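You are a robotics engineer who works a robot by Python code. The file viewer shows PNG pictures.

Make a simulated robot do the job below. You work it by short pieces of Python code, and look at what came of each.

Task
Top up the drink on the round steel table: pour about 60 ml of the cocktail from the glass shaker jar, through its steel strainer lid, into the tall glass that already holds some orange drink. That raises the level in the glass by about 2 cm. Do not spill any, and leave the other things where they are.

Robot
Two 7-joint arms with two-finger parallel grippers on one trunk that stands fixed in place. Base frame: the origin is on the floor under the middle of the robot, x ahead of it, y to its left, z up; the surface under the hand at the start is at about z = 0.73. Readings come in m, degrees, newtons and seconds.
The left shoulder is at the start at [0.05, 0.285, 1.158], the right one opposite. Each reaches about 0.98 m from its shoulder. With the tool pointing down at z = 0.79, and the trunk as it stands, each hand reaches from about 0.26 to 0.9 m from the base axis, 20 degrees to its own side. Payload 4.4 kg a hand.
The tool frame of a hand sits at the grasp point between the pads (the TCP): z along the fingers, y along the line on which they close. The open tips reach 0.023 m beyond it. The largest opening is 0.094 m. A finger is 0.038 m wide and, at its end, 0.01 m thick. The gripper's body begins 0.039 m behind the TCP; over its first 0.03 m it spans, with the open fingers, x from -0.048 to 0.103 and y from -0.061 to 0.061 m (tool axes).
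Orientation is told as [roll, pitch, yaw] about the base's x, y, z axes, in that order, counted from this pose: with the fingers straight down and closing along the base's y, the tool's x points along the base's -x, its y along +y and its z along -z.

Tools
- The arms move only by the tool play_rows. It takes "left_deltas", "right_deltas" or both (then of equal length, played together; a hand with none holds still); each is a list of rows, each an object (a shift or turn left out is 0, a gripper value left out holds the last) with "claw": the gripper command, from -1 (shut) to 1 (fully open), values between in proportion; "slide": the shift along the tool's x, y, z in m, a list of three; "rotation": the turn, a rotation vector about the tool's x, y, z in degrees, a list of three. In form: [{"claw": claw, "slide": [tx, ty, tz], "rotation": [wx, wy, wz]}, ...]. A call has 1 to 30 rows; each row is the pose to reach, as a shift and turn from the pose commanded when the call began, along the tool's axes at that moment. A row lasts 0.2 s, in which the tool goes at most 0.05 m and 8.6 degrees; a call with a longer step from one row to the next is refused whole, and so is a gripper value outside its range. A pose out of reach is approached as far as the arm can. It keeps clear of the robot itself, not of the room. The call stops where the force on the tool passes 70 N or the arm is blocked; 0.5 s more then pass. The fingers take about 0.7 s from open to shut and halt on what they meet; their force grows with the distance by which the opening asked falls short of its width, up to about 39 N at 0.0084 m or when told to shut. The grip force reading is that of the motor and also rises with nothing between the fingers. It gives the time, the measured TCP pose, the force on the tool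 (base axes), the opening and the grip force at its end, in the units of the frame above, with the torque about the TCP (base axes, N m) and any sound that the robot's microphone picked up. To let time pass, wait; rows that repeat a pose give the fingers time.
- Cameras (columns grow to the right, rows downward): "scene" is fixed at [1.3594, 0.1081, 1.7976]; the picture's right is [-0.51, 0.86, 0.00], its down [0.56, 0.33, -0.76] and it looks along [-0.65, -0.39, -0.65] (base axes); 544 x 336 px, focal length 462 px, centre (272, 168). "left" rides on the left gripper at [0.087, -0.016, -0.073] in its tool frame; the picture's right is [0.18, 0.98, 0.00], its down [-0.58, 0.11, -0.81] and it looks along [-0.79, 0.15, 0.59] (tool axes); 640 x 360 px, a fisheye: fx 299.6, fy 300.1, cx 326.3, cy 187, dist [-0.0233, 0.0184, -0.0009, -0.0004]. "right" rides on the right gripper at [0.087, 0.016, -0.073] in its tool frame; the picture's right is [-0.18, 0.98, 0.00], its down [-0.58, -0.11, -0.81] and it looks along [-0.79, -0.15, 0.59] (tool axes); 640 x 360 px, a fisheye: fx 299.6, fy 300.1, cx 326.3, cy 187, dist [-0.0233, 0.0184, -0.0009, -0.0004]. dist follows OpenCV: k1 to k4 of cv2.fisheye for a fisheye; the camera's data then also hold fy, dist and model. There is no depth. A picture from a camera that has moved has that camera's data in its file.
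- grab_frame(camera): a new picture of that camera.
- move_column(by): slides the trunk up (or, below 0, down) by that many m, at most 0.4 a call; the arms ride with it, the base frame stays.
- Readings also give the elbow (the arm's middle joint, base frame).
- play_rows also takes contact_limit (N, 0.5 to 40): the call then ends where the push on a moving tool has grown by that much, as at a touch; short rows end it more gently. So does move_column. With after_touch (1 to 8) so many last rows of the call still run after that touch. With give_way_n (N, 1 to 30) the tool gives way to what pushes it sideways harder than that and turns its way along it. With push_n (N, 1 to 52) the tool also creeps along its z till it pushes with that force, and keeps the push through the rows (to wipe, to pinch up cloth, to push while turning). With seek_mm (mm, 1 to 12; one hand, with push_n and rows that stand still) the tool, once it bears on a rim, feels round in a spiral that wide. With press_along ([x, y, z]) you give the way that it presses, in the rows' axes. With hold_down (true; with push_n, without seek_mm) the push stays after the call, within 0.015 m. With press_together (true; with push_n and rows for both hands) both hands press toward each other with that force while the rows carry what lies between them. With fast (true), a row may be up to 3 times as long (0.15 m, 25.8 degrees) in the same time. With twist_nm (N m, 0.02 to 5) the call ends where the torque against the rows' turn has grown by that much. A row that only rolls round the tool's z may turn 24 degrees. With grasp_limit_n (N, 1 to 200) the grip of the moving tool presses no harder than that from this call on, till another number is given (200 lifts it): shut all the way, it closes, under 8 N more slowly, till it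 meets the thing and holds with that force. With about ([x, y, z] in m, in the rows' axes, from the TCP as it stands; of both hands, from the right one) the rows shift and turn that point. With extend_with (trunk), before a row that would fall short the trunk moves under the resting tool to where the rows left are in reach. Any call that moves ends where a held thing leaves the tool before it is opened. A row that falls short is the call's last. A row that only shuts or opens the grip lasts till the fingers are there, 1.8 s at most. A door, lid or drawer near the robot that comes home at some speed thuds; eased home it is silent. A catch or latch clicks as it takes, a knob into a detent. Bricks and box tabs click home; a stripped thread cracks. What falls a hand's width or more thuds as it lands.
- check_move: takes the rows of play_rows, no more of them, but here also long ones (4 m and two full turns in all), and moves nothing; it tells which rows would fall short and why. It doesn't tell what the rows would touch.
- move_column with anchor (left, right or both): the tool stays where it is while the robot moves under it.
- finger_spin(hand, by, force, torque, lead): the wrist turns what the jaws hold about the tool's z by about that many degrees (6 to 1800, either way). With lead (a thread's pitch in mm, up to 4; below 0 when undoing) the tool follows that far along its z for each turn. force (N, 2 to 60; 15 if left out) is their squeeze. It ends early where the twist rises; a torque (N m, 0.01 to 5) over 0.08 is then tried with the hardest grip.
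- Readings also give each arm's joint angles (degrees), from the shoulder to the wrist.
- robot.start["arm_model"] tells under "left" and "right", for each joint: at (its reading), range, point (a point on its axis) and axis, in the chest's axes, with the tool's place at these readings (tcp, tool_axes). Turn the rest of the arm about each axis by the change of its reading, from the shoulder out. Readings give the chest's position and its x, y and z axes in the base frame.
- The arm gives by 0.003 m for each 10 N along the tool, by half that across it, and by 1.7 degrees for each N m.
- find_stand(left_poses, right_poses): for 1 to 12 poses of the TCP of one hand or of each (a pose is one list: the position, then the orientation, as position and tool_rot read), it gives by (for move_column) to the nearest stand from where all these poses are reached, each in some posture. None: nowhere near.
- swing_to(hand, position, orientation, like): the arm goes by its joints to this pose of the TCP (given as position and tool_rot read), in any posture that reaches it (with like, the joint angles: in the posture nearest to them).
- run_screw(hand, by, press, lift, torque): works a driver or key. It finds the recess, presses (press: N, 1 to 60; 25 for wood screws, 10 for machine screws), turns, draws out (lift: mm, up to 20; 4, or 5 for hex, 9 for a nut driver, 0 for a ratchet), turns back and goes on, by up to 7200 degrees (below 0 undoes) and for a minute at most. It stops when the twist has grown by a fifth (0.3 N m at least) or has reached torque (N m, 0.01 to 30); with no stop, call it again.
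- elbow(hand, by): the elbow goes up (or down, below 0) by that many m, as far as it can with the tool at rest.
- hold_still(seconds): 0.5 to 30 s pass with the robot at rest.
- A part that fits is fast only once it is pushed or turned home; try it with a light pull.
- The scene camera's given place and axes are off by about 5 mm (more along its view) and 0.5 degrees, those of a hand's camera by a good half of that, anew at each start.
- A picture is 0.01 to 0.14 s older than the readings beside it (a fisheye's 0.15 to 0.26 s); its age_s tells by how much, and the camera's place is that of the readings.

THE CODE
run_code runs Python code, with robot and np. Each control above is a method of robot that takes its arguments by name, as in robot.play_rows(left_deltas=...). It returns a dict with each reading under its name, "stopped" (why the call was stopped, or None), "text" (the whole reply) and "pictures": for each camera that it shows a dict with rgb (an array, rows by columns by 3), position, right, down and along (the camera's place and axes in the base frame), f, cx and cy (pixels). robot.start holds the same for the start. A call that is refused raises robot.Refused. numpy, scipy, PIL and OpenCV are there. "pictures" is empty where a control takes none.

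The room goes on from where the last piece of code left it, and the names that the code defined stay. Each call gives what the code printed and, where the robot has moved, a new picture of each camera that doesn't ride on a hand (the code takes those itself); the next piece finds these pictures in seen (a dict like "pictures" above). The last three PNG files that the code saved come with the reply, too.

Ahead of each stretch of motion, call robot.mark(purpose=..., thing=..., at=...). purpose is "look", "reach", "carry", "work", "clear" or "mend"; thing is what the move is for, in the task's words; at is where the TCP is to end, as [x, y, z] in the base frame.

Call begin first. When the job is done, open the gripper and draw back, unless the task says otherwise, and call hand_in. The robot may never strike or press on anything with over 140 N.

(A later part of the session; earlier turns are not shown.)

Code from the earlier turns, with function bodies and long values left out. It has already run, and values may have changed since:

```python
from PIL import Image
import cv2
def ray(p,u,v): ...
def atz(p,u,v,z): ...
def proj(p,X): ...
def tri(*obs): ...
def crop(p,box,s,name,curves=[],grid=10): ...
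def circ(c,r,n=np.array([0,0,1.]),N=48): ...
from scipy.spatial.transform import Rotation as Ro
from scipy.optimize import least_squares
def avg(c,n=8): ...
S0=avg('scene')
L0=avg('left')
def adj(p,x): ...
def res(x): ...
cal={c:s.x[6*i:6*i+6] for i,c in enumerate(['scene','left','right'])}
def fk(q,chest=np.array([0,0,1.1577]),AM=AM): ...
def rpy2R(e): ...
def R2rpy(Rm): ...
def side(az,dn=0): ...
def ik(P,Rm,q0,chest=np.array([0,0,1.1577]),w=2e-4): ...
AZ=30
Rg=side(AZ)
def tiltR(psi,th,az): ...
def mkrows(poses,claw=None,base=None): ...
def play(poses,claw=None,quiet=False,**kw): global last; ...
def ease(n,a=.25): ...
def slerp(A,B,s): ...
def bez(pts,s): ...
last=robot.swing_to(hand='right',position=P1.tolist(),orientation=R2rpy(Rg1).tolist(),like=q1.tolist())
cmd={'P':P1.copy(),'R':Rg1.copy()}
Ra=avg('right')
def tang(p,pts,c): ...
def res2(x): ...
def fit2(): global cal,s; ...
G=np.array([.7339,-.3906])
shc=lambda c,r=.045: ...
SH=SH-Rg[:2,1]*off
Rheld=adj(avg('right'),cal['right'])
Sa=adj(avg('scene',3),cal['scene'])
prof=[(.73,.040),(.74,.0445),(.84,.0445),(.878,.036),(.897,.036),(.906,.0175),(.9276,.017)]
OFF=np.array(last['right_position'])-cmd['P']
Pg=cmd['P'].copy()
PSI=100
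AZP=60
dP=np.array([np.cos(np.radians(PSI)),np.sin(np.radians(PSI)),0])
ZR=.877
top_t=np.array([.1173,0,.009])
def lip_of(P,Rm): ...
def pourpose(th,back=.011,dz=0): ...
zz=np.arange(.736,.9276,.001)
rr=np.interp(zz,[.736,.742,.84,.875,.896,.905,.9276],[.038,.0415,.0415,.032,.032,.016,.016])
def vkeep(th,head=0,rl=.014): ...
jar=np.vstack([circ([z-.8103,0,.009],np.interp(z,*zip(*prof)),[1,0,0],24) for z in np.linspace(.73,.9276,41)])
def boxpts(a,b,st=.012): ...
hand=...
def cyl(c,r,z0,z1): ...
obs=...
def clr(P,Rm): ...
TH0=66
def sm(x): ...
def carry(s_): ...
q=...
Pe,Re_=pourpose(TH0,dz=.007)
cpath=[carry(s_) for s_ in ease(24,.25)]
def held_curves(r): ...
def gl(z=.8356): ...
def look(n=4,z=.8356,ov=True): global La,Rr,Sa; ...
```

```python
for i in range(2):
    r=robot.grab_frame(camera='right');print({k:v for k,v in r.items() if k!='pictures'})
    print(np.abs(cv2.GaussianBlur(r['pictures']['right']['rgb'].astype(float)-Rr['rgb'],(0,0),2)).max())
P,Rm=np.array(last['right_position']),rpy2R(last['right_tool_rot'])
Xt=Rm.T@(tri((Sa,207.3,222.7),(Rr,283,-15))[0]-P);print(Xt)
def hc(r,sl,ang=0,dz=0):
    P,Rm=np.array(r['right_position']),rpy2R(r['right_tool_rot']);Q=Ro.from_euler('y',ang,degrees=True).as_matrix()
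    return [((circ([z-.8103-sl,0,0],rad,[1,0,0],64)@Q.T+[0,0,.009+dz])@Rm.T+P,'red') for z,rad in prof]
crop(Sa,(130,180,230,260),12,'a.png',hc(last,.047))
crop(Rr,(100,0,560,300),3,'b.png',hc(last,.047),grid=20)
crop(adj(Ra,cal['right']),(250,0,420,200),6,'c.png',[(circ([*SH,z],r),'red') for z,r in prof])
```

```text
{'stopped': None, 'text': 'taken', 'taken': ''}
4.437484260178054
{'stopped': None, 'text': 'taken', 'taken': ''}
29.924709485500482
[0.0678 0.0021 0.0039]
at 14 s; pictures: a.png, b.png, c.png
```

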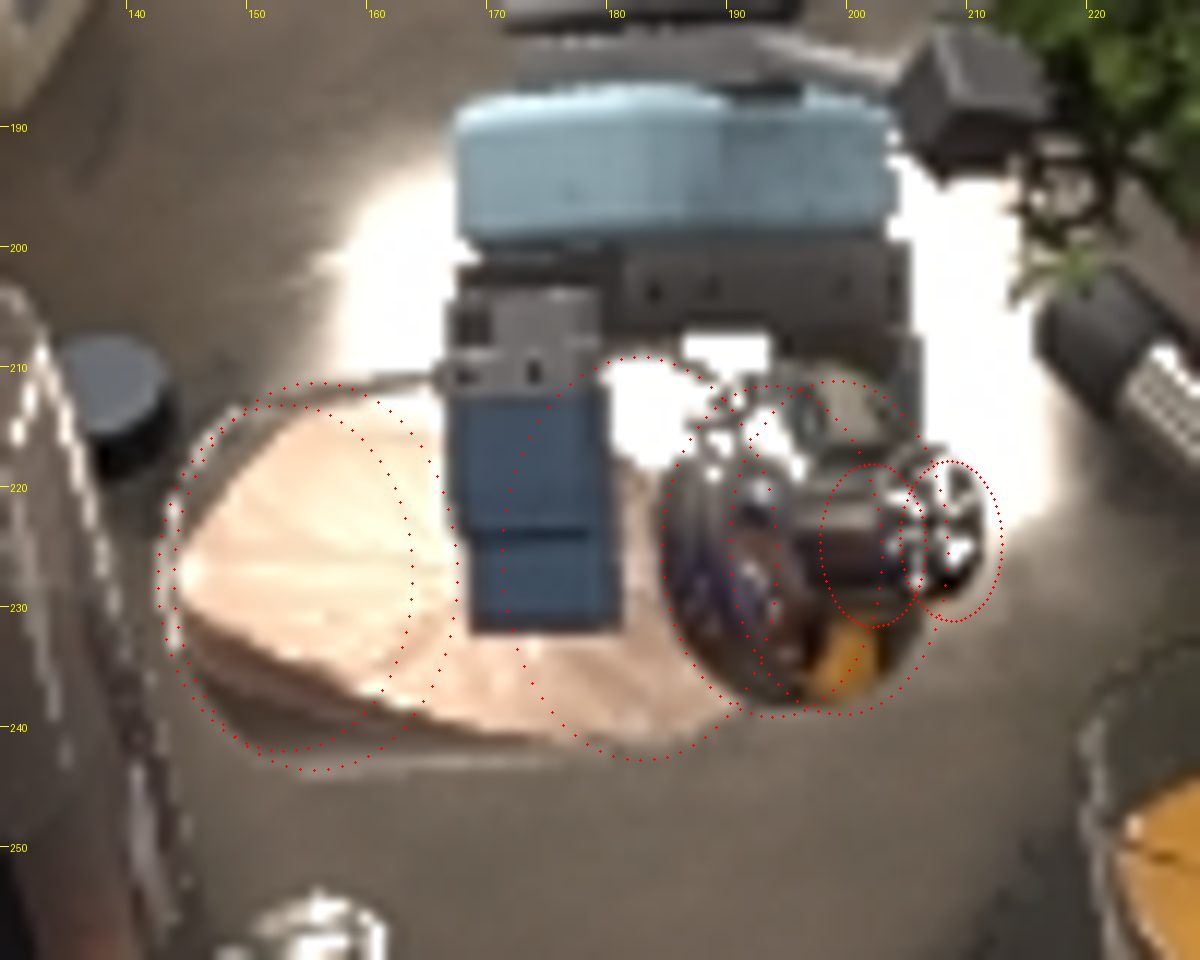

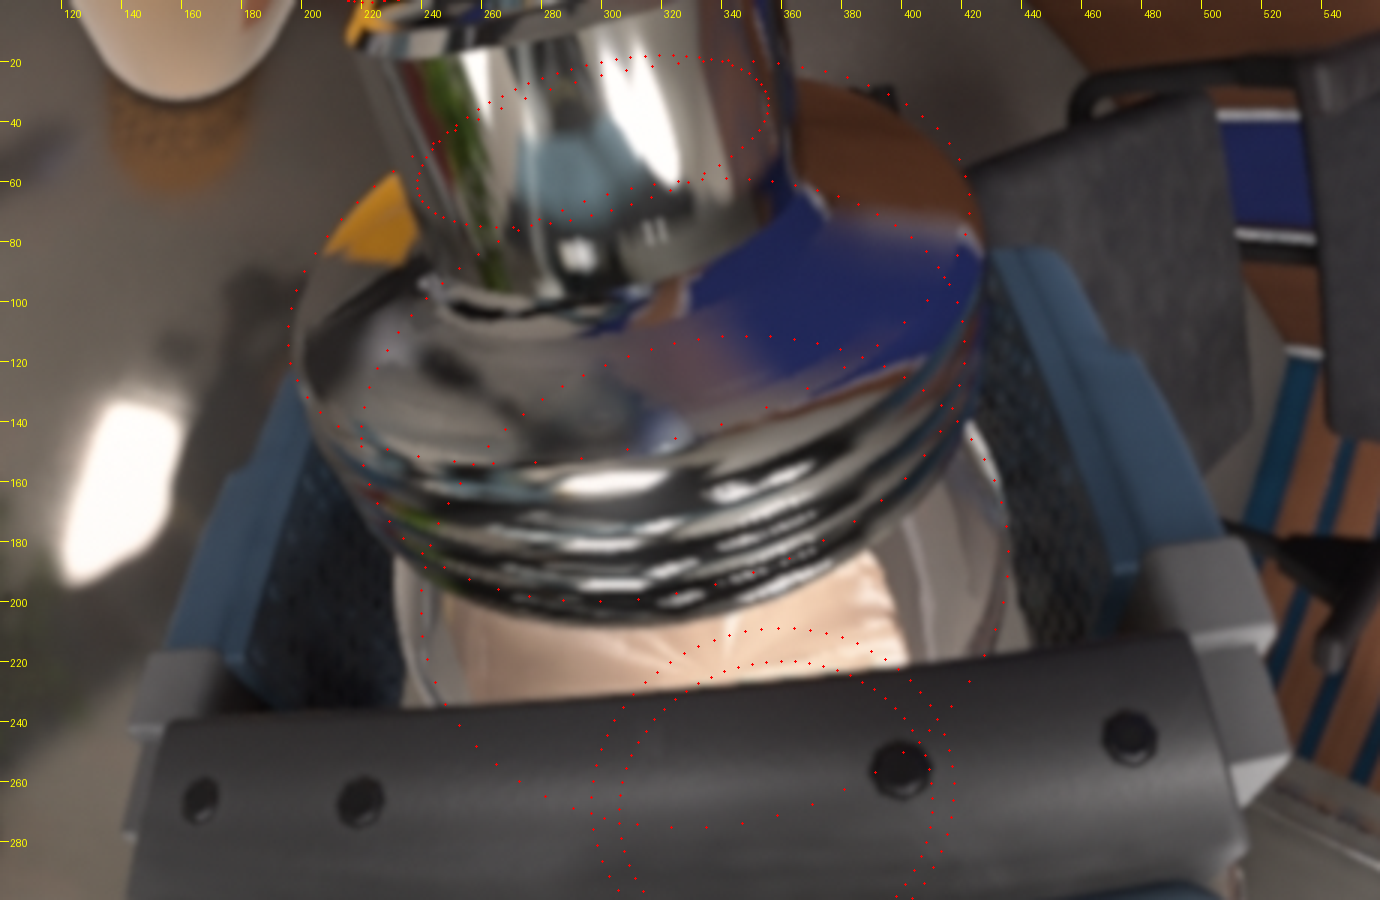

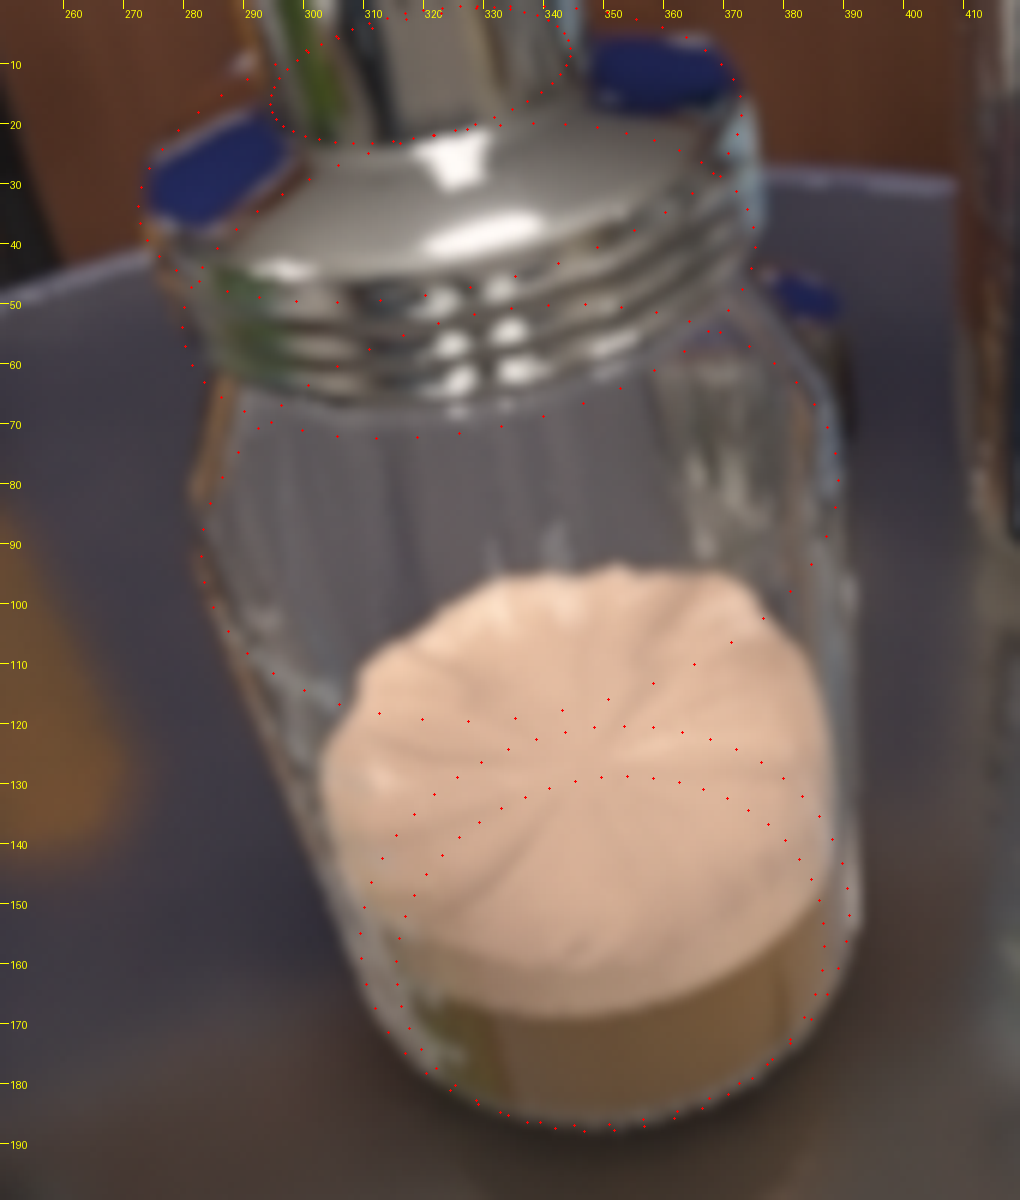

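```python
fr=[robot.grab_frame(camera='right')['pictures']['right'] for i in range(4)]
def lidshift(a,b):
    g=lambda p:cv2.GaussianBlur(cv2.cvtColor(p['rgb'],cv2.COLOR_RGB2GRAY).astype(np.float32),(0,0),1)
    A,B=g(a),g(b);T=A[150:212,250:370];m=cv2.matchTemplate(B[90:250,220:400],T,cv2.TM_CCOEFF_NORMED);_,v,_,(x,y)=cv2.minMaxLoc(m)
    sy=(m[y-1,x]-m[y+1,x])/(2*(m[y-1,x]-2*m[y,x]+m[y+1,x])) if 0<y<m.shape[0]-1 else 0
    return x-30,round(float(y+sy-60),2),round(v,3)
for f in fr: print(f['age_s'],np.abs(cv2.GaussianBlur(f['rgb'].astype(float)-Rr['rgb'],(0,0),2)).max(),lidshift(Rr,f))
print(lidshift(Rr,r['pictures']['right']))
Image.fromarray(np.clip(128+3*(r['pictures']['right']['rgb'].astype(float)-Rr['rgb']),0,255).astype(np.uint8)).save('c.png')
# lid geometry from standing views, then pose in hand
def cres(p,C,pts):
    q=proj(p,C);return [np.linalg.norm(q-np.array(a),axis=1).min() for a in pts]
RA=adj(Ra,cal['right'])
bA=[(290,61.5),(300,65),(312,66),(340,63),(360,55)];bH=[(150,37.5),(160,40),(200,37),(260,27),(320,13)]
f=lambda x:np.r_[cres(RA,circ([*SH,x[0]],x[1],N=3000),bA),cres(Rheld,circ([*SH,x[0]],x[1],N=3000),bH),(x[1]-.0355)/.001]
o=least_squares(f,[.881,.0355],diff_step=1e-4,x_scale=.001);print('band bottom',o.x,o.fun.round(1));zb,rb=o.x
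def place(C,x,P=P,Rm=Rm):
    Q=Ro.from_euler('yz',[x[3],x[4]],degrees=True).as_matrix()
    return ((C-[.843,0,0])@Q.T+[x[0],x[1],x[2]])@Rm.T+P
cc=lambda z,rad,N=2000:circ([z,0,0],rad,[1,0,0],N)
def f(x):
    return np.r_[cres(Rr,place(cc(zb,rb),x),[(240,191),(270,204),(300,207.5),(340,203),(380,186),(405,164)]),
      (proj(Sa,place(np.array([[.9276,0,0]]),x))[0]-(207.3,222.7))*2,
      np.array(cres(Sa,place(cc(.737,.0445),x),[(143,227),(146.5,216.5),(156,243.8),(148,240.5)]))*2,
      np.array(cres(Sa,place(cc(zb,rb),x),[(184.8,225),(187,233),(193,238)]))*2,x[1]/.0005,(x[2]-.009)/.002]
o=least_squares(f,[-.017,0.0001,.009,.1,.1],x_scale=[.001,.001,.001,1,1],diff_step=1e-2);print(o.x,o.fun.round(1));XH=o.x
prof2=[(.73,.040),(.737,.0445),(.845,.0445),(zb,rb),(.900,.0355),(.904,.0175),(.9276,.017)]
cvs=[(place(cc(z,rad,64),XH),'red') for z,rad in prof2]
crop(Sa,(130,180,230,260),12,'a.png',cvs);crop(Rr,(100,0,560,300),3,'b.png',cvs,grid=20)
```

```text
0.231 12.645255893073772 (0, 0.01, 1.0)
0.231 4.77806134659375 (0, 0.01, 1.0)
0.231 11.876603562277065 (0, 0.01, 1.0)
0.231 2.7009280760952765 (0, 0.01, 1.0)
(0, 0.01, 1.0)
band bottom [0.8791 0.0342] [ 2.6  3.2  3.7  2.8  1.6  4.1  2.7  2.9  2.2  5.3 -1.3]
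[-0.0162 -0.0003  0.0064  1.5003  0.9544] [ 2.4  0.2  1.2  0.6  0.3  0.8  1.1  0.1  0.2  0.3  0.2  0.1  0.3  0.4
  1.7 -0.6 -1.3]
at 14 s; pictures: c.png, a.png, b.png
```

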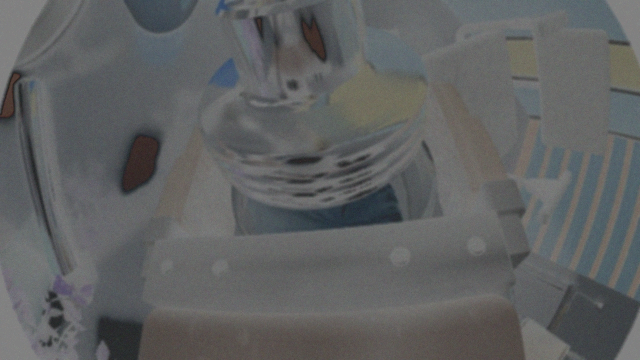

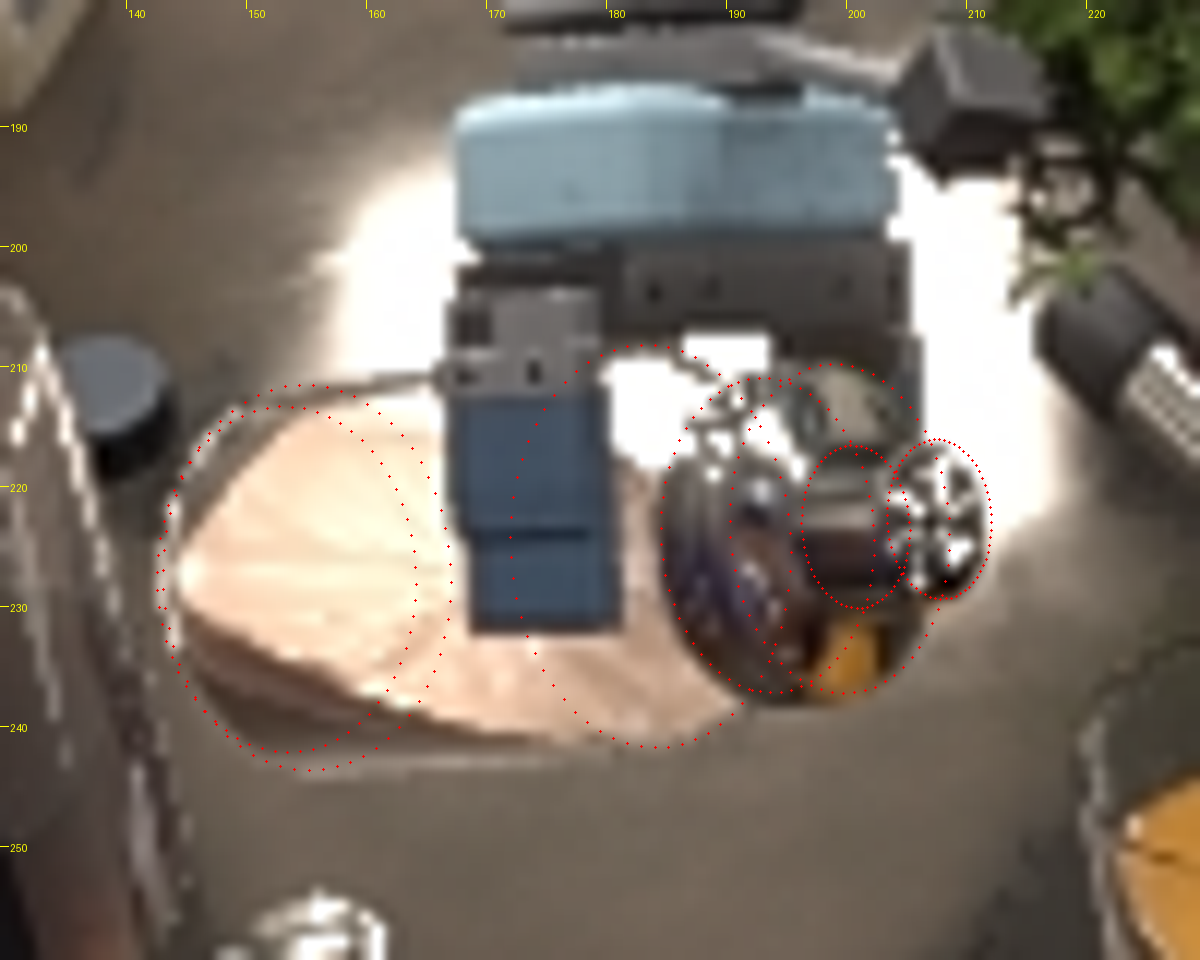

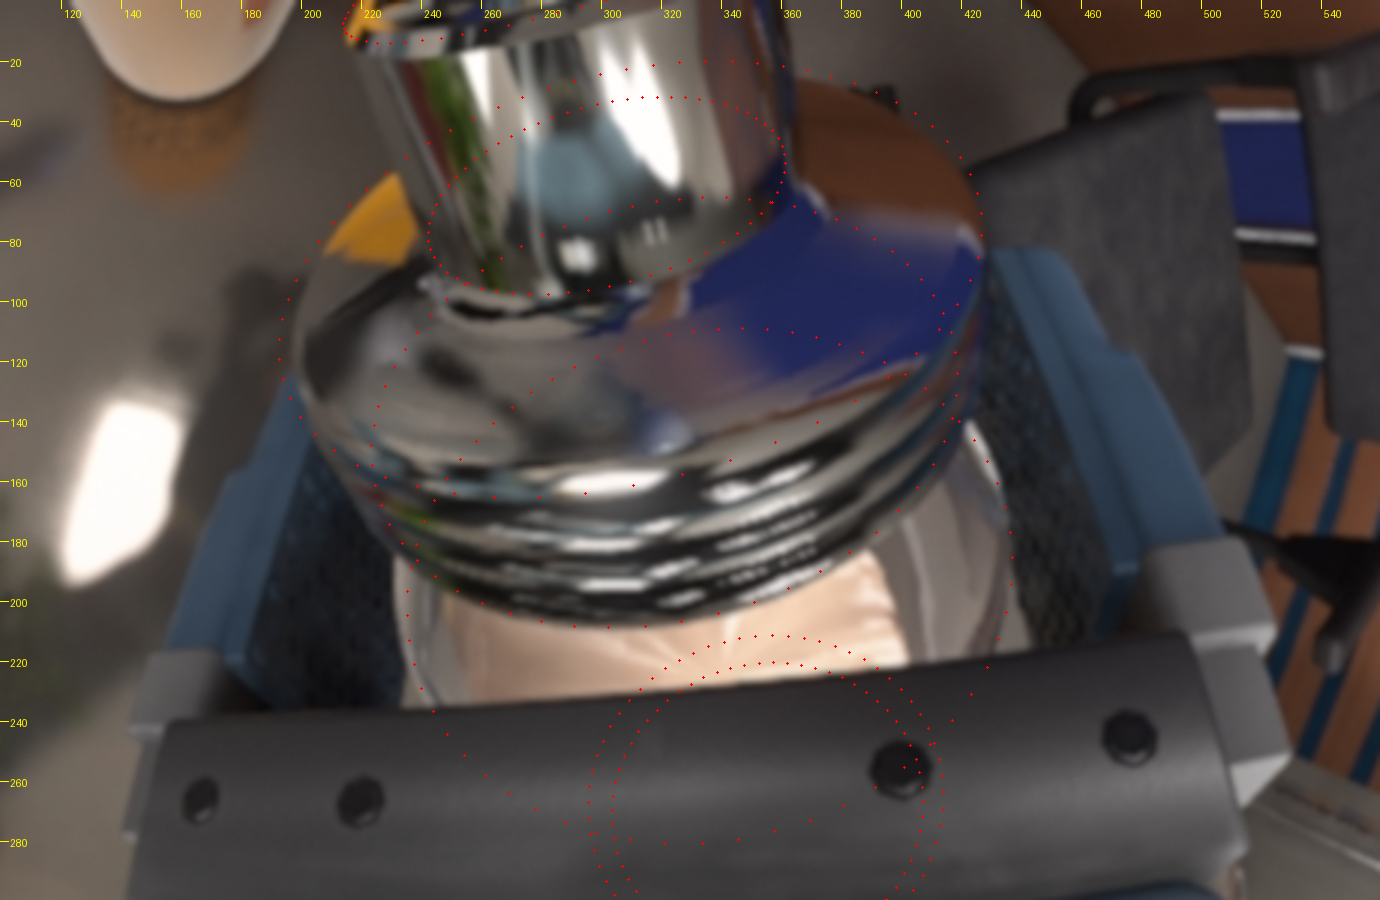

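```python
I3=np.eye(3);Z3=np.zeros(3)
def sethold(x):
    global top_t,jar,XH
    XH=np.array(x);top_t=place(np.array([[.9276,0,0]]),XH,Z3,I3)[0]
    jar=np.vstack([place(cc(z,np.interp(z,*zip(*prof2)),36),XH,Z3,I3) for z in np.r_[np.linspace(.73,.9276,41),.737,.9,.904]])
sethold(XH);print(top_t)
hand=np.vstack([boxpts([-.035,-.063,-.10],[.035,.063,-.039]),boxpts([-.048,-.02,-.08],[.103,.035,-.045]),boxpts([-.019,.044,-.04],[.019,.06,.023]),boxpts([-.019,-.06,-.04],[.019,-.044,.023]),boxpts([-.04,-.04,-.2],[.04,.04,-.1])])
def held_curves(r):
    P,Rm=np.array(r['right_position']),rpy2R(r['right_tool_rot'])
    return [(place(cc(z,rad,32),XH,P,Rm),'red') for z,rad in prof2[1:]]
SAG=np.array(last['right_position'])-cmd['P'];print(SAG)
def pp(th,back=.010,dz=0):
    P,Rm=pourpose(th,back,dz);return P-SAG,Rm
Pa,Pb=cmd['P'].copy(),pp(80,dz=.002)[0]
path=[(Pa+(Pb-Pa)*s_+np.array([0,0,.006*np.sin(np.pi*s_)]),tiltR(PSI,66+14*s_,AZP)) for s_ in ease(9,.45)]
for P_,R_ in path[::2]+[pp(t) for t in (85,90,95,100)]: print(P_,clr(P_,R_))
assert min(min(clr(*p).values()) for p in path)>.007
Rref=Rr
robot.mark(purpose='mend',thing='glass shaker jar',at=Pb.tolist())
play(path,claw=-1)
look();print('shift',lidshift(Rref,Rr))
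crop(Rr,(0,0,640,360),2,'c.png',gl(),grid=50)
```

```text
[0.0683 0.0011 0.0042]
[ 0.0009 -0.0008 -0.0011]
[ 0.7502 -0.5164  0.9015] {'glass': 0.039, 'plant': 0.029, 'bottle': 0.015, 'mic': 0.107}
[ 0.7489 -0.5068  0.9088] {'glass': 0.032, 'plant': 0.031, 'bottle': 0.022, 'mic': 0.095}
[ 0.7463 -0.4889  0.9181] {'glass': 0.021, 'plant': 0.034, 'bottle': 0.038, 'mic': 0.072}
[ 0.7442 -0.4746  0.9201] {'glass': 0.014, 'plant': 0.035, 'bottle': 0.052, 'mic': 0.054}
[ 0.7435 -0.4699  0.9202] {'glass': 0.012, 'plant': 0.035, 'bottle': 0.056, 'mic': 0.048}
[ 0.7434 -0.469   0.9207] {'glass': 0.009, 'plant': 0.037, 'bottle': 0.058, 'mic': 0.044}
[ 0.7431 -0.4676  0.9238] {'glass': 0.008, 'plant': 0.041, 'bottle': 0.06, 'mic': 0.041}
[ 0.7428 -0.4657  0.9276] {'glass': 0.009, 'plant': 0.045, 'bottle': 0.061, 'mic': 0.033}
[ 0.7424 -0.4632  0.9312] {'glass': 0.01, 'plant': 0.048, 'bottle': 0.062, 'mic': 0.026}
time_s: 16.3
left_position: [0.5878, -0.0563, 1.2094]
left_tool_rot: [0.0, 0.1, 0.0]
left_force: [-0.3, 0.0, -0.2]
left_wrist_torque: [-0.01, -0.01, 0.0]
left_gripper_width: 0.0941
left_grip_force: 0.1
left_joint angles: [98.8, 4.3, -71.5, 76.0, -85.7, 110.6, -106.1]
left_elbow: [0.4606, 0.2962, 1.2279]
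right_position: [0.7442, -0.4702, 0.9184]
right_tool_rot: [40.2, 10.1, -79.8]
right_force: [-0.3, -1.0, -7.2]
right_wrist_torque: [0.34, 0.09, 0.01]
right_gripper_width: 0.0884
right_grip_force: 39.0
right_joint angles: [83.3, 60.0, -96.3, 81.8, -92.0, 36.5, -74.1]
right_elbow: [0.2762, -0.64, 1.1286]
right joints allow a turn about the tool's z of: [240.0, -90.0]
trunk travel left (down, up): [-0.237, 0.326]
chest position: [0.0013, -0.0022, 1.1585]
chest axes: [[1.0, 0.0, -0.0009], [0.0, 1.0, 0.0005], [0.0009, -0.0005, 1.0]]
aim [ 0.7435 -0.4699  0.9202] [ 40.  10. -80.] rot err [ 0.133  -0.1763  0.1651]
shift (1, 0.4, 0.732)
at 16 s; pictures: scene, a.png, b.png, c.png
```

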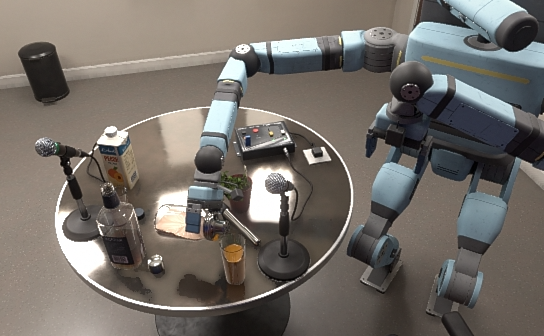

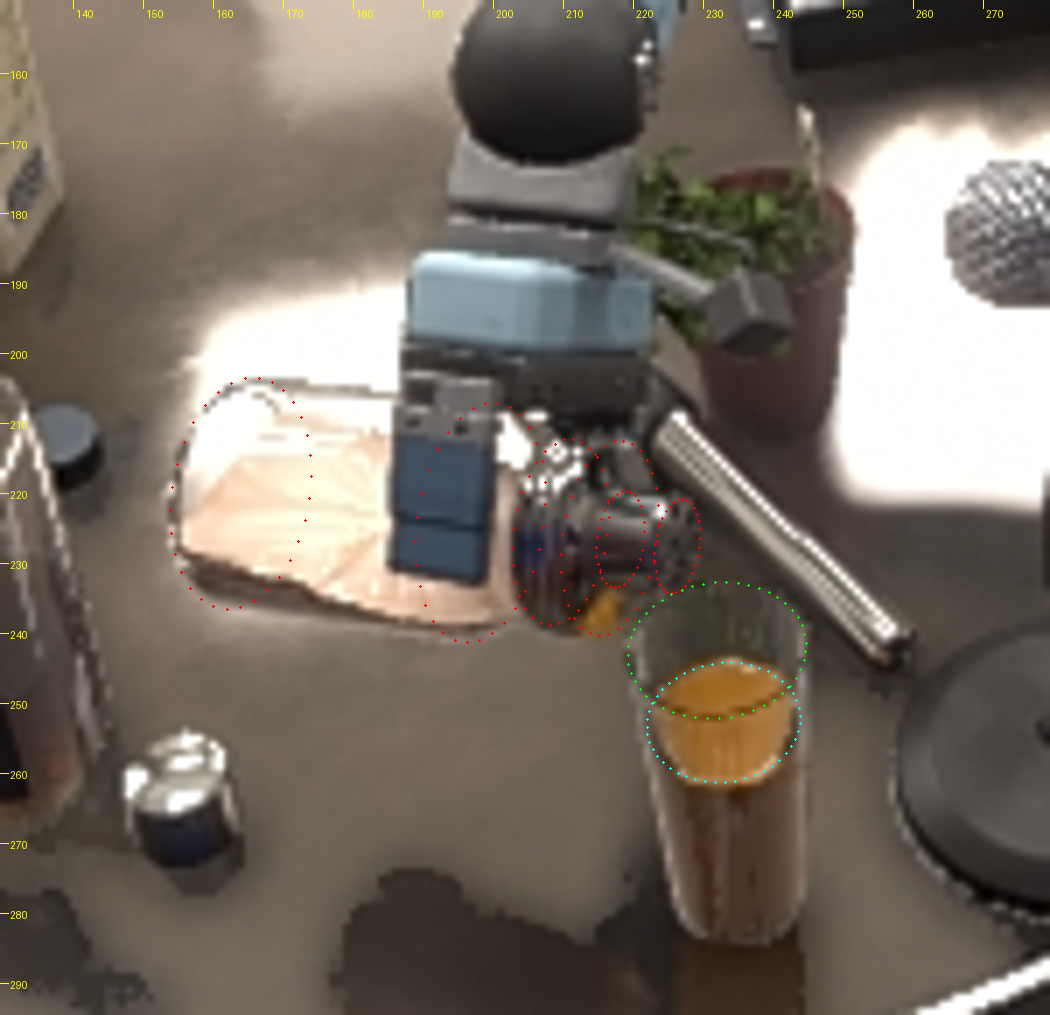

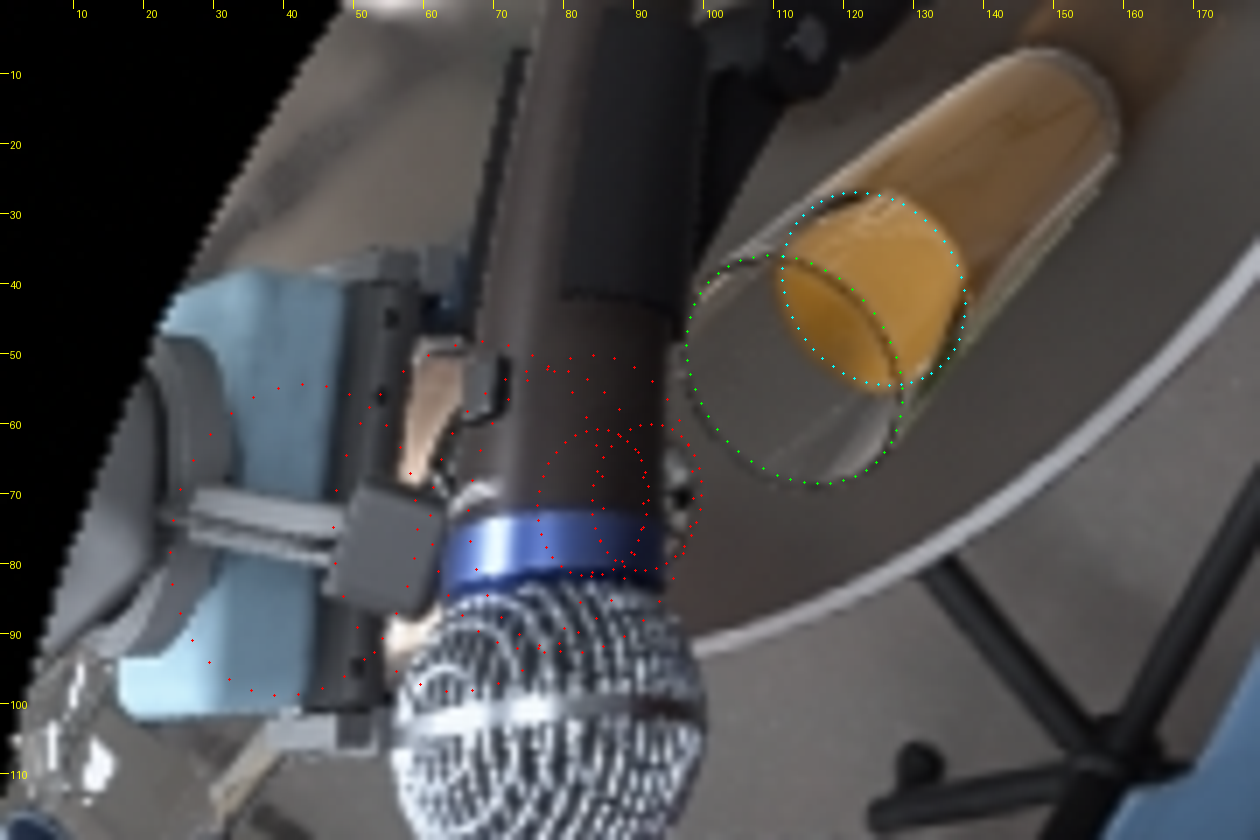

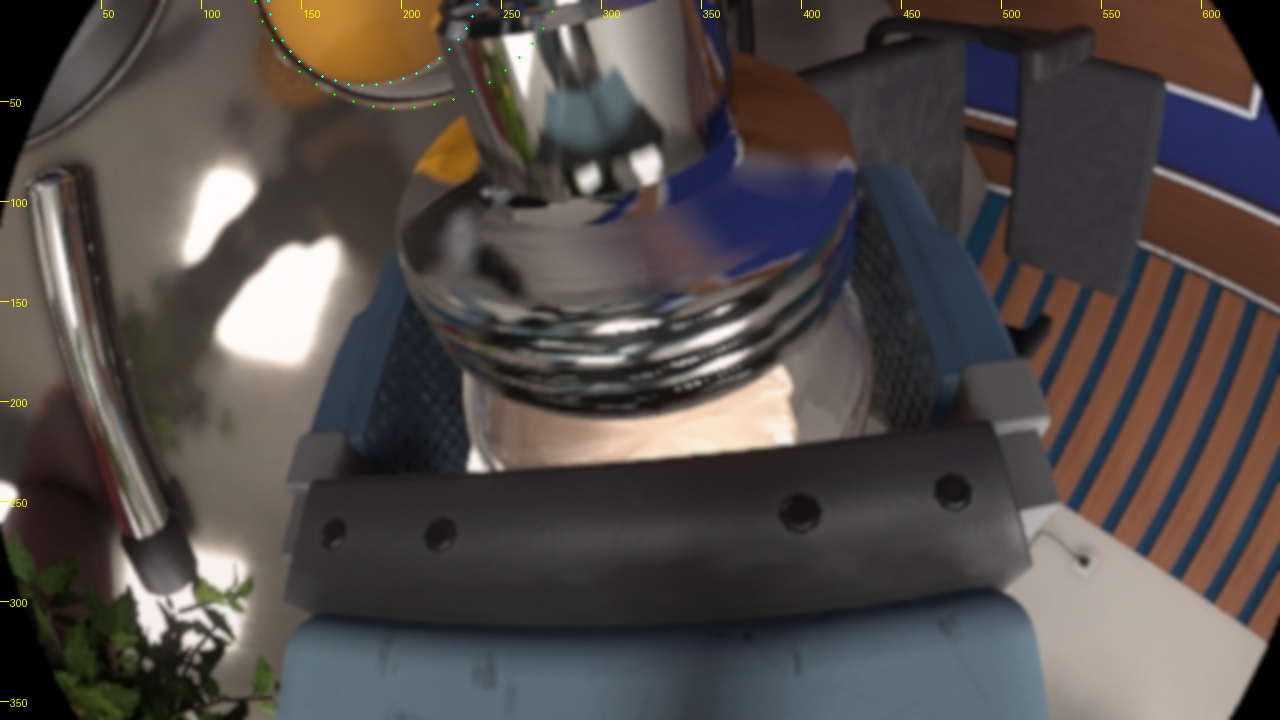

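```python
from scipy.ndimage import map_coordinates
def rin(z): return .029+(z-.8356)*.043
def level(p,show=False):
    im=p['rgb'].astype(float);sat=(im[...,0]-im[...,2])/(im.sum(2)+30)
    v=G-p['position'][:2];a0=np.arctan2(v[1],v[0]);an=a0+np.radians(np.linspace(-40,40,21))
    zs=np.arange(.822,.874,.0005);val=[]
    for z in zs:
        q=proj(p,np.c_[G[0]+rin(z)*np.cos(an),G[1]+rin(z)*np.sin(an),np.full(len(an),z)])
        val.append(np.median(map_coordinates(sat,[q[:,1],q[:,0]],order=1)))
    val=np.array(val);hi=np.median(val[:12]);lo=val[-8:].mean();mid=(hi+lo)/2
    i=np.where(val>mid)[0].max();i=min(i,len(zs)-2)
    if show: print(val[::4].round(2))
    return zs[i]+.0005*(val[i]-mid)/(val[i]-val[i+1])
print(level(La,True),level(Sa,True),level(adj(L0,cal['left'])),level(adj(S0,cal['scene'])))
LV0=(level(La),level(Sa));Lbase,Sbase=La,Sa
def g1(c): return adj(robot.grab_frame(camera=c)['pictures'][c],cal[c])
print([(round(level(g1('left')),4),round(level(g1('scene')),4)) for i in range(3)])
r=robot.hold_still(seconds=2);print(r['time_s'],r['right_mean force'] if 'right_mean force' in r else r['text'],r['right_wrist_torque'],r['right_gripper_width']);W0=r
print('shift',lidshift(Rr,g1('right')))
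a=np.hstack([S0['rgb'][120:290,20:170],Sa['rgb'][120:290,20:170],np.clip(128+2*(Sa['rgb'].astype(int)-S0['rgb']),0,255).astype(np.uint8)[120:290,20:170]])
Image.fromarray(a).resize((1350,510),Image.BICUBIC).save('a.png')
```

```text
[0.31 0.32 0.32 0.33 0.33 0.32 0.29 0.23 0.16 0.1  0.05 0.03 0.02 0.02
 0.02 0.02 0.02 0.02 0.02 0.02 0.02 0.02 0.02 0.02 0.02 0.02 0.02]
[0.37 0.37 0.36 0.34 0.32 0.28 0.25 0.22 0.21 0.18 0.15 0.11 0.09 0.08
 0.08 0.08 0.07 0.08 0.08 0.08 0.08 0.08 0.08 0.08 0.08 0.08 0.08]
0.8377080037387242 0.8355787055241006 0.8386875904743709 0.8394822094508518
[(np.float64(0.8378), np.float64(0.8358)), (np.float64(0.8377), np.float64(0.8356)), (np.float64(0.8377), np.float64(0.8356))]
18.3 [0.2, 0.03, -6.26] [0.33, 0.07, 0.01] 0.0884
shift (0, 0.07, 0.996)
at 18 s; pictures: scene, a.png
```

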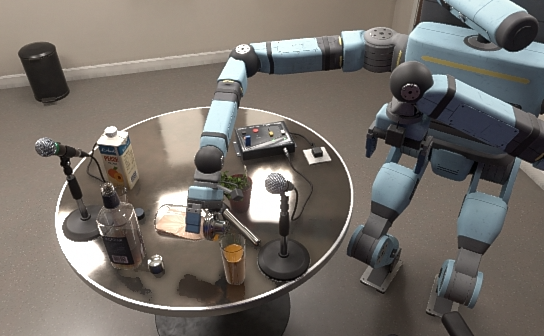

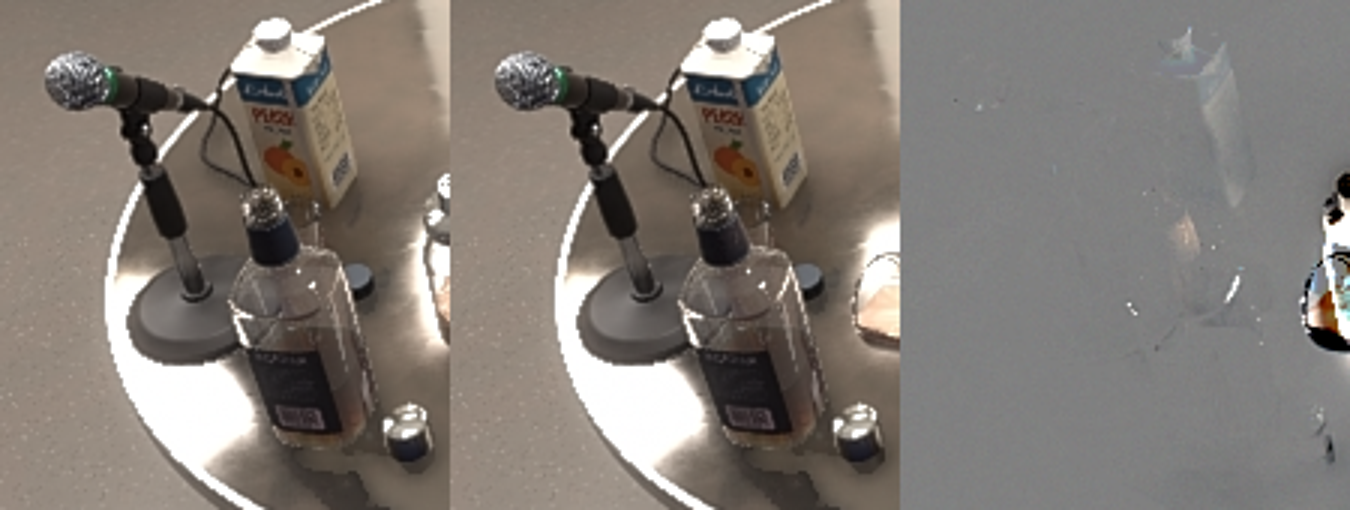

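```python
TH=80.;log=[]
def tilt(to,n=2,dz=.002):
    global TH
    ps=[pp(TH+(to-TH)*s_,dz=dz) for s_ in (ease(n,.4) if n>2 else np.arange(1,n+1)/n)];r=play(ps,quiet=True);TH=to;assert not r['stopped'],r['text'];return r
def obsv(r):
    p=g1('left');lv=level(p)-LV0[0];log.append((r['time_s'],TH,lv,p));print(r['time_s'],TH,round(lv*1000,1),r['right_force'],r['right_wrist_torque'],[v for k,v in r.items() if 'sound' in k or 'hear' in k]);return lv
robot.mark(purpose='work',thing='pour the cocktail from the shaker jar into the tall glass',at=pp(95)[0].tolist())
for to,n in ((85,5),(88,4),(90,3),(91,2),(92,2)):
    lv=obsv(tilt(to,n))
    if lv>.0012: break
def look2():
    global Sa,La,Rr
    La=g1('left');Sa=g1('scene');Rr=g1('right')
    print('rise mm',(level(La)-LV0[0])*1000,(level(Sa)-LV0[1])*1000,'shift',lidshift(Rref,Rr))
    crop(Sa,(140,180,270,300),8,'a.png');crop(La,(60,0,180,100),9,'b.png',gl()+gl(.8566)[1:]);crop(Rr,(60,0,460,240),3,'c.png',grid=50)
look2()
```

```text
19.5 85 0.1 [0.1, -0.3, -6.6] [0.31, 0.08, -0.02] []
20.8 88 -0.1 [0.5, -1.2, -6.9] [0.29, 0.08, 0.02] []
21.6 90 -0.1 [0.1, 0.1, -6.8] [0.36, 0.1, 0.01] []
22.2 91 0.1 [-0.3, -0.2, -6.1] [0.33, 0.08, 0.0] []
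23.0 92 -0.9 [0.9, -0.2, -6.8] [0.35, 0.1, 0.03] []
rise mm -0.9614303933361823 1.0827906330098669 shift (3, 0.71, 0.645)
at 23 s; pictures: scene, a.png, b.png, c.png
```

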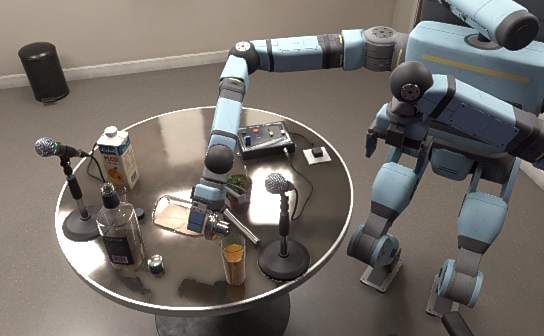

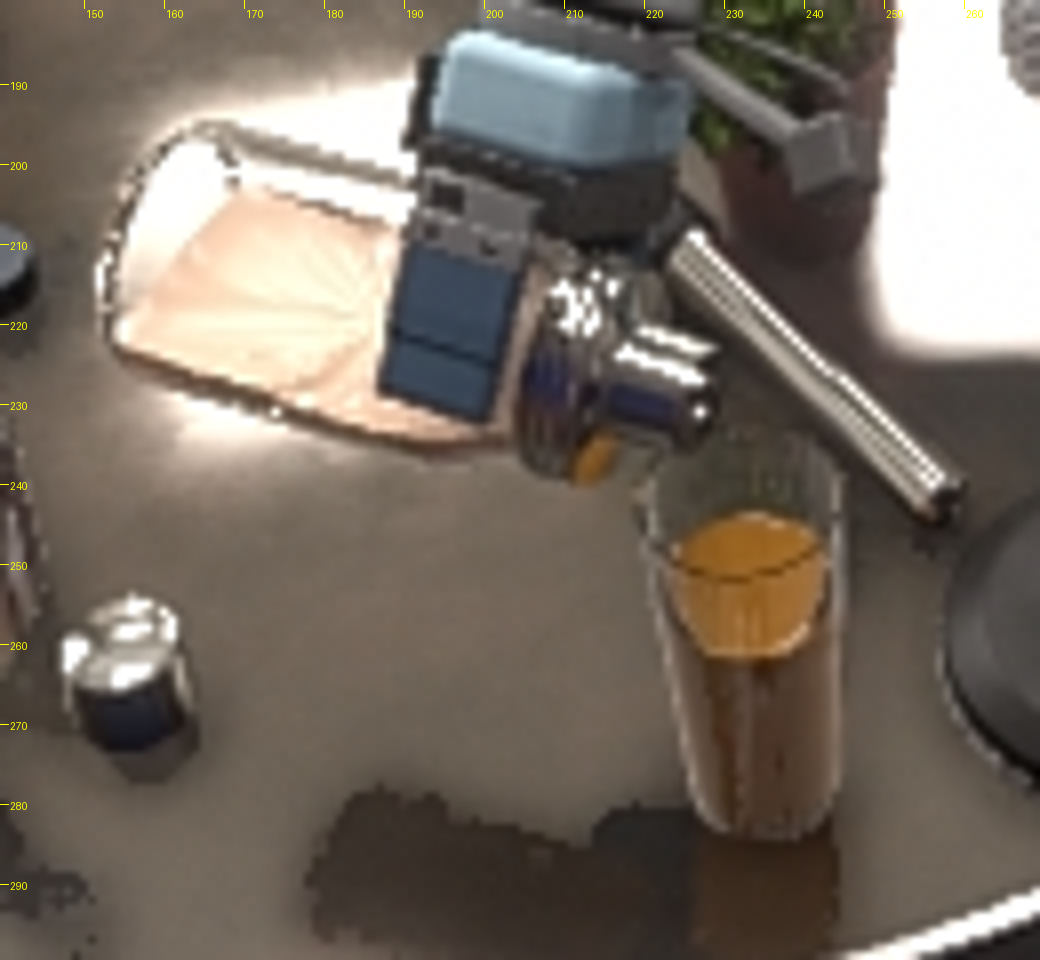

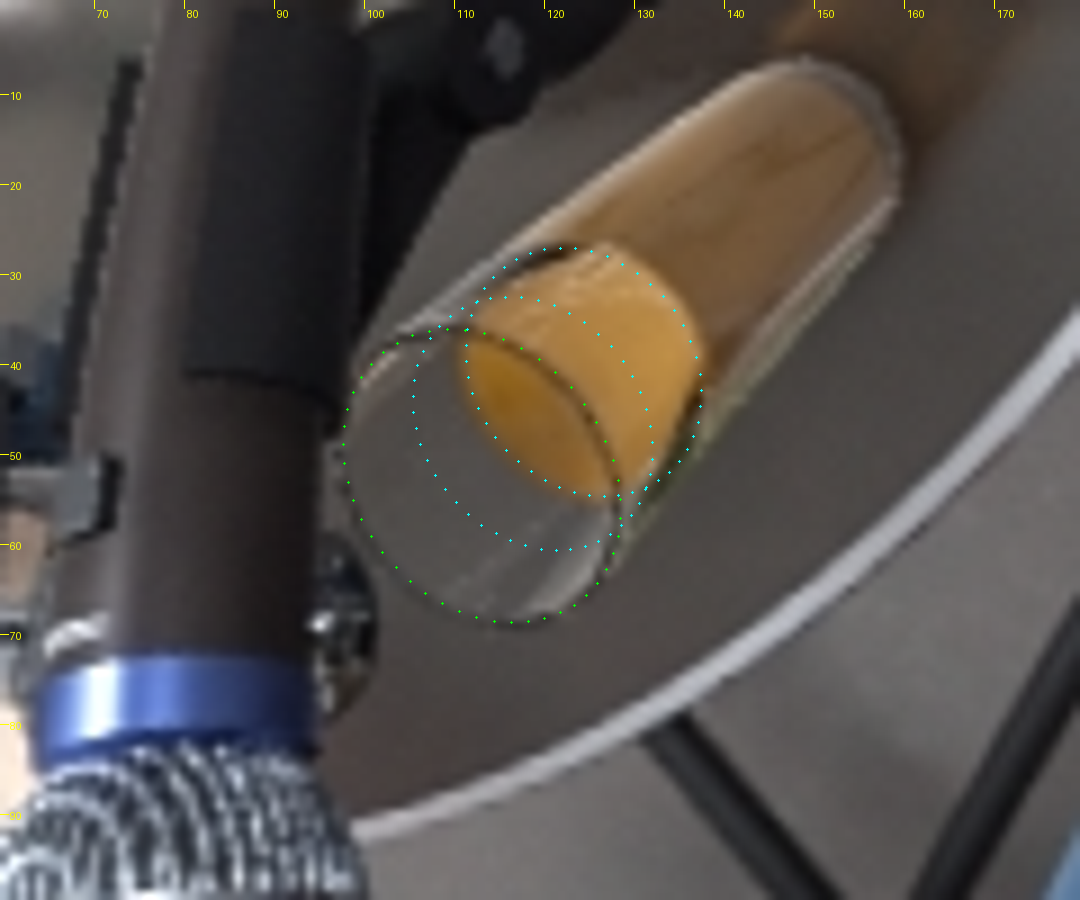

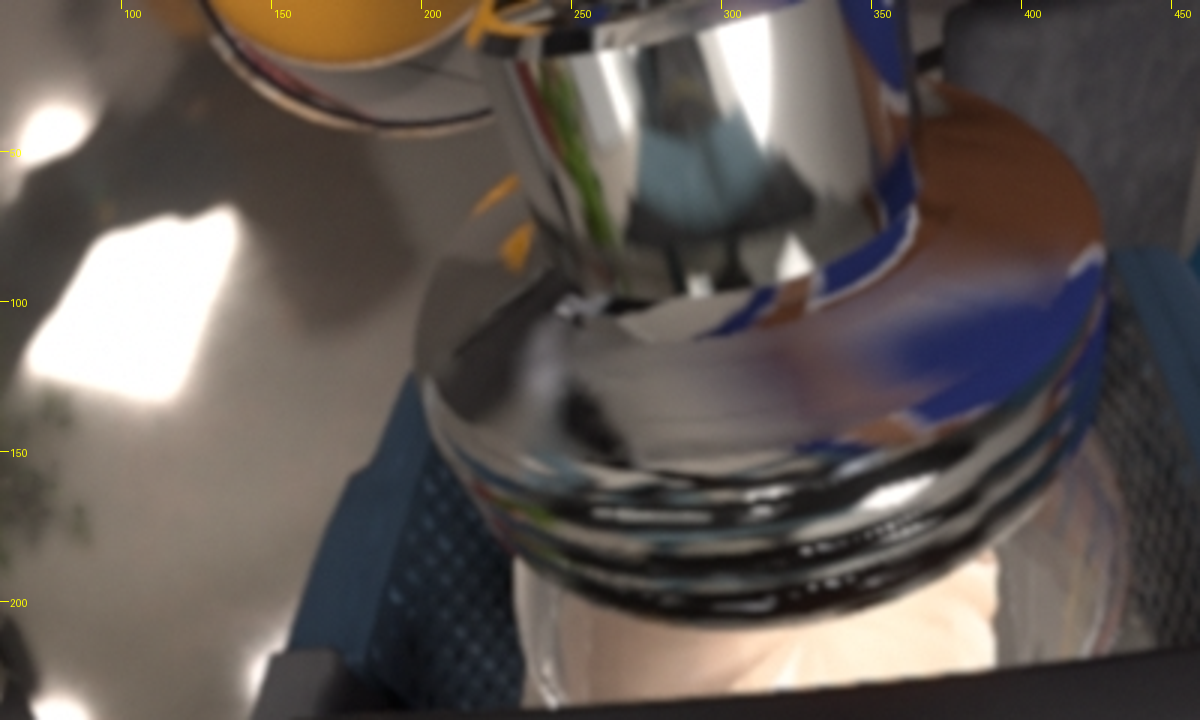

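```python
def g1(c):
    p=robot.grab_frame(camera=c)['pictures'][c]
    return dict(Lbase,rgb=p['rgb']) if c=='left' else adj(p,cal[c])
print([round((level(dict(Lbase,rgb=l[3]['rgb']))-LV0[0])*1000,2) for l in log])
for to in (93,94,95,96):
    lv=obsv(tilt(to,3))
    if lv>.0007: break
look2()
```

```text
[np.float64(0.05), np.float64(-0.06), np.float64(-0.15), np.float64(-0.05), np.float64(-0.85)]
23.9 93 -0.0 [-0.4, -0.5, -7.0] [0.28, 0.08, -0.01] []
24.8 94 -0.1 [0.0, -0.3, -7.3] [0.3, 0.1, 0.0] []
25.8 95 -0.1 [0.0, 0.6, -6.5] [0.34, 0.1, 0.03] []
26.6 96 -0.1 [-0.3, -0.2, -7.7] [0.31, 0.07, 0.02] []
rise mm -0.02818103965718244 0.596082372843254 shift (1, 0.65, 0.606)
at 27 s; pictures: scene, a.png, b.png, c.png
```

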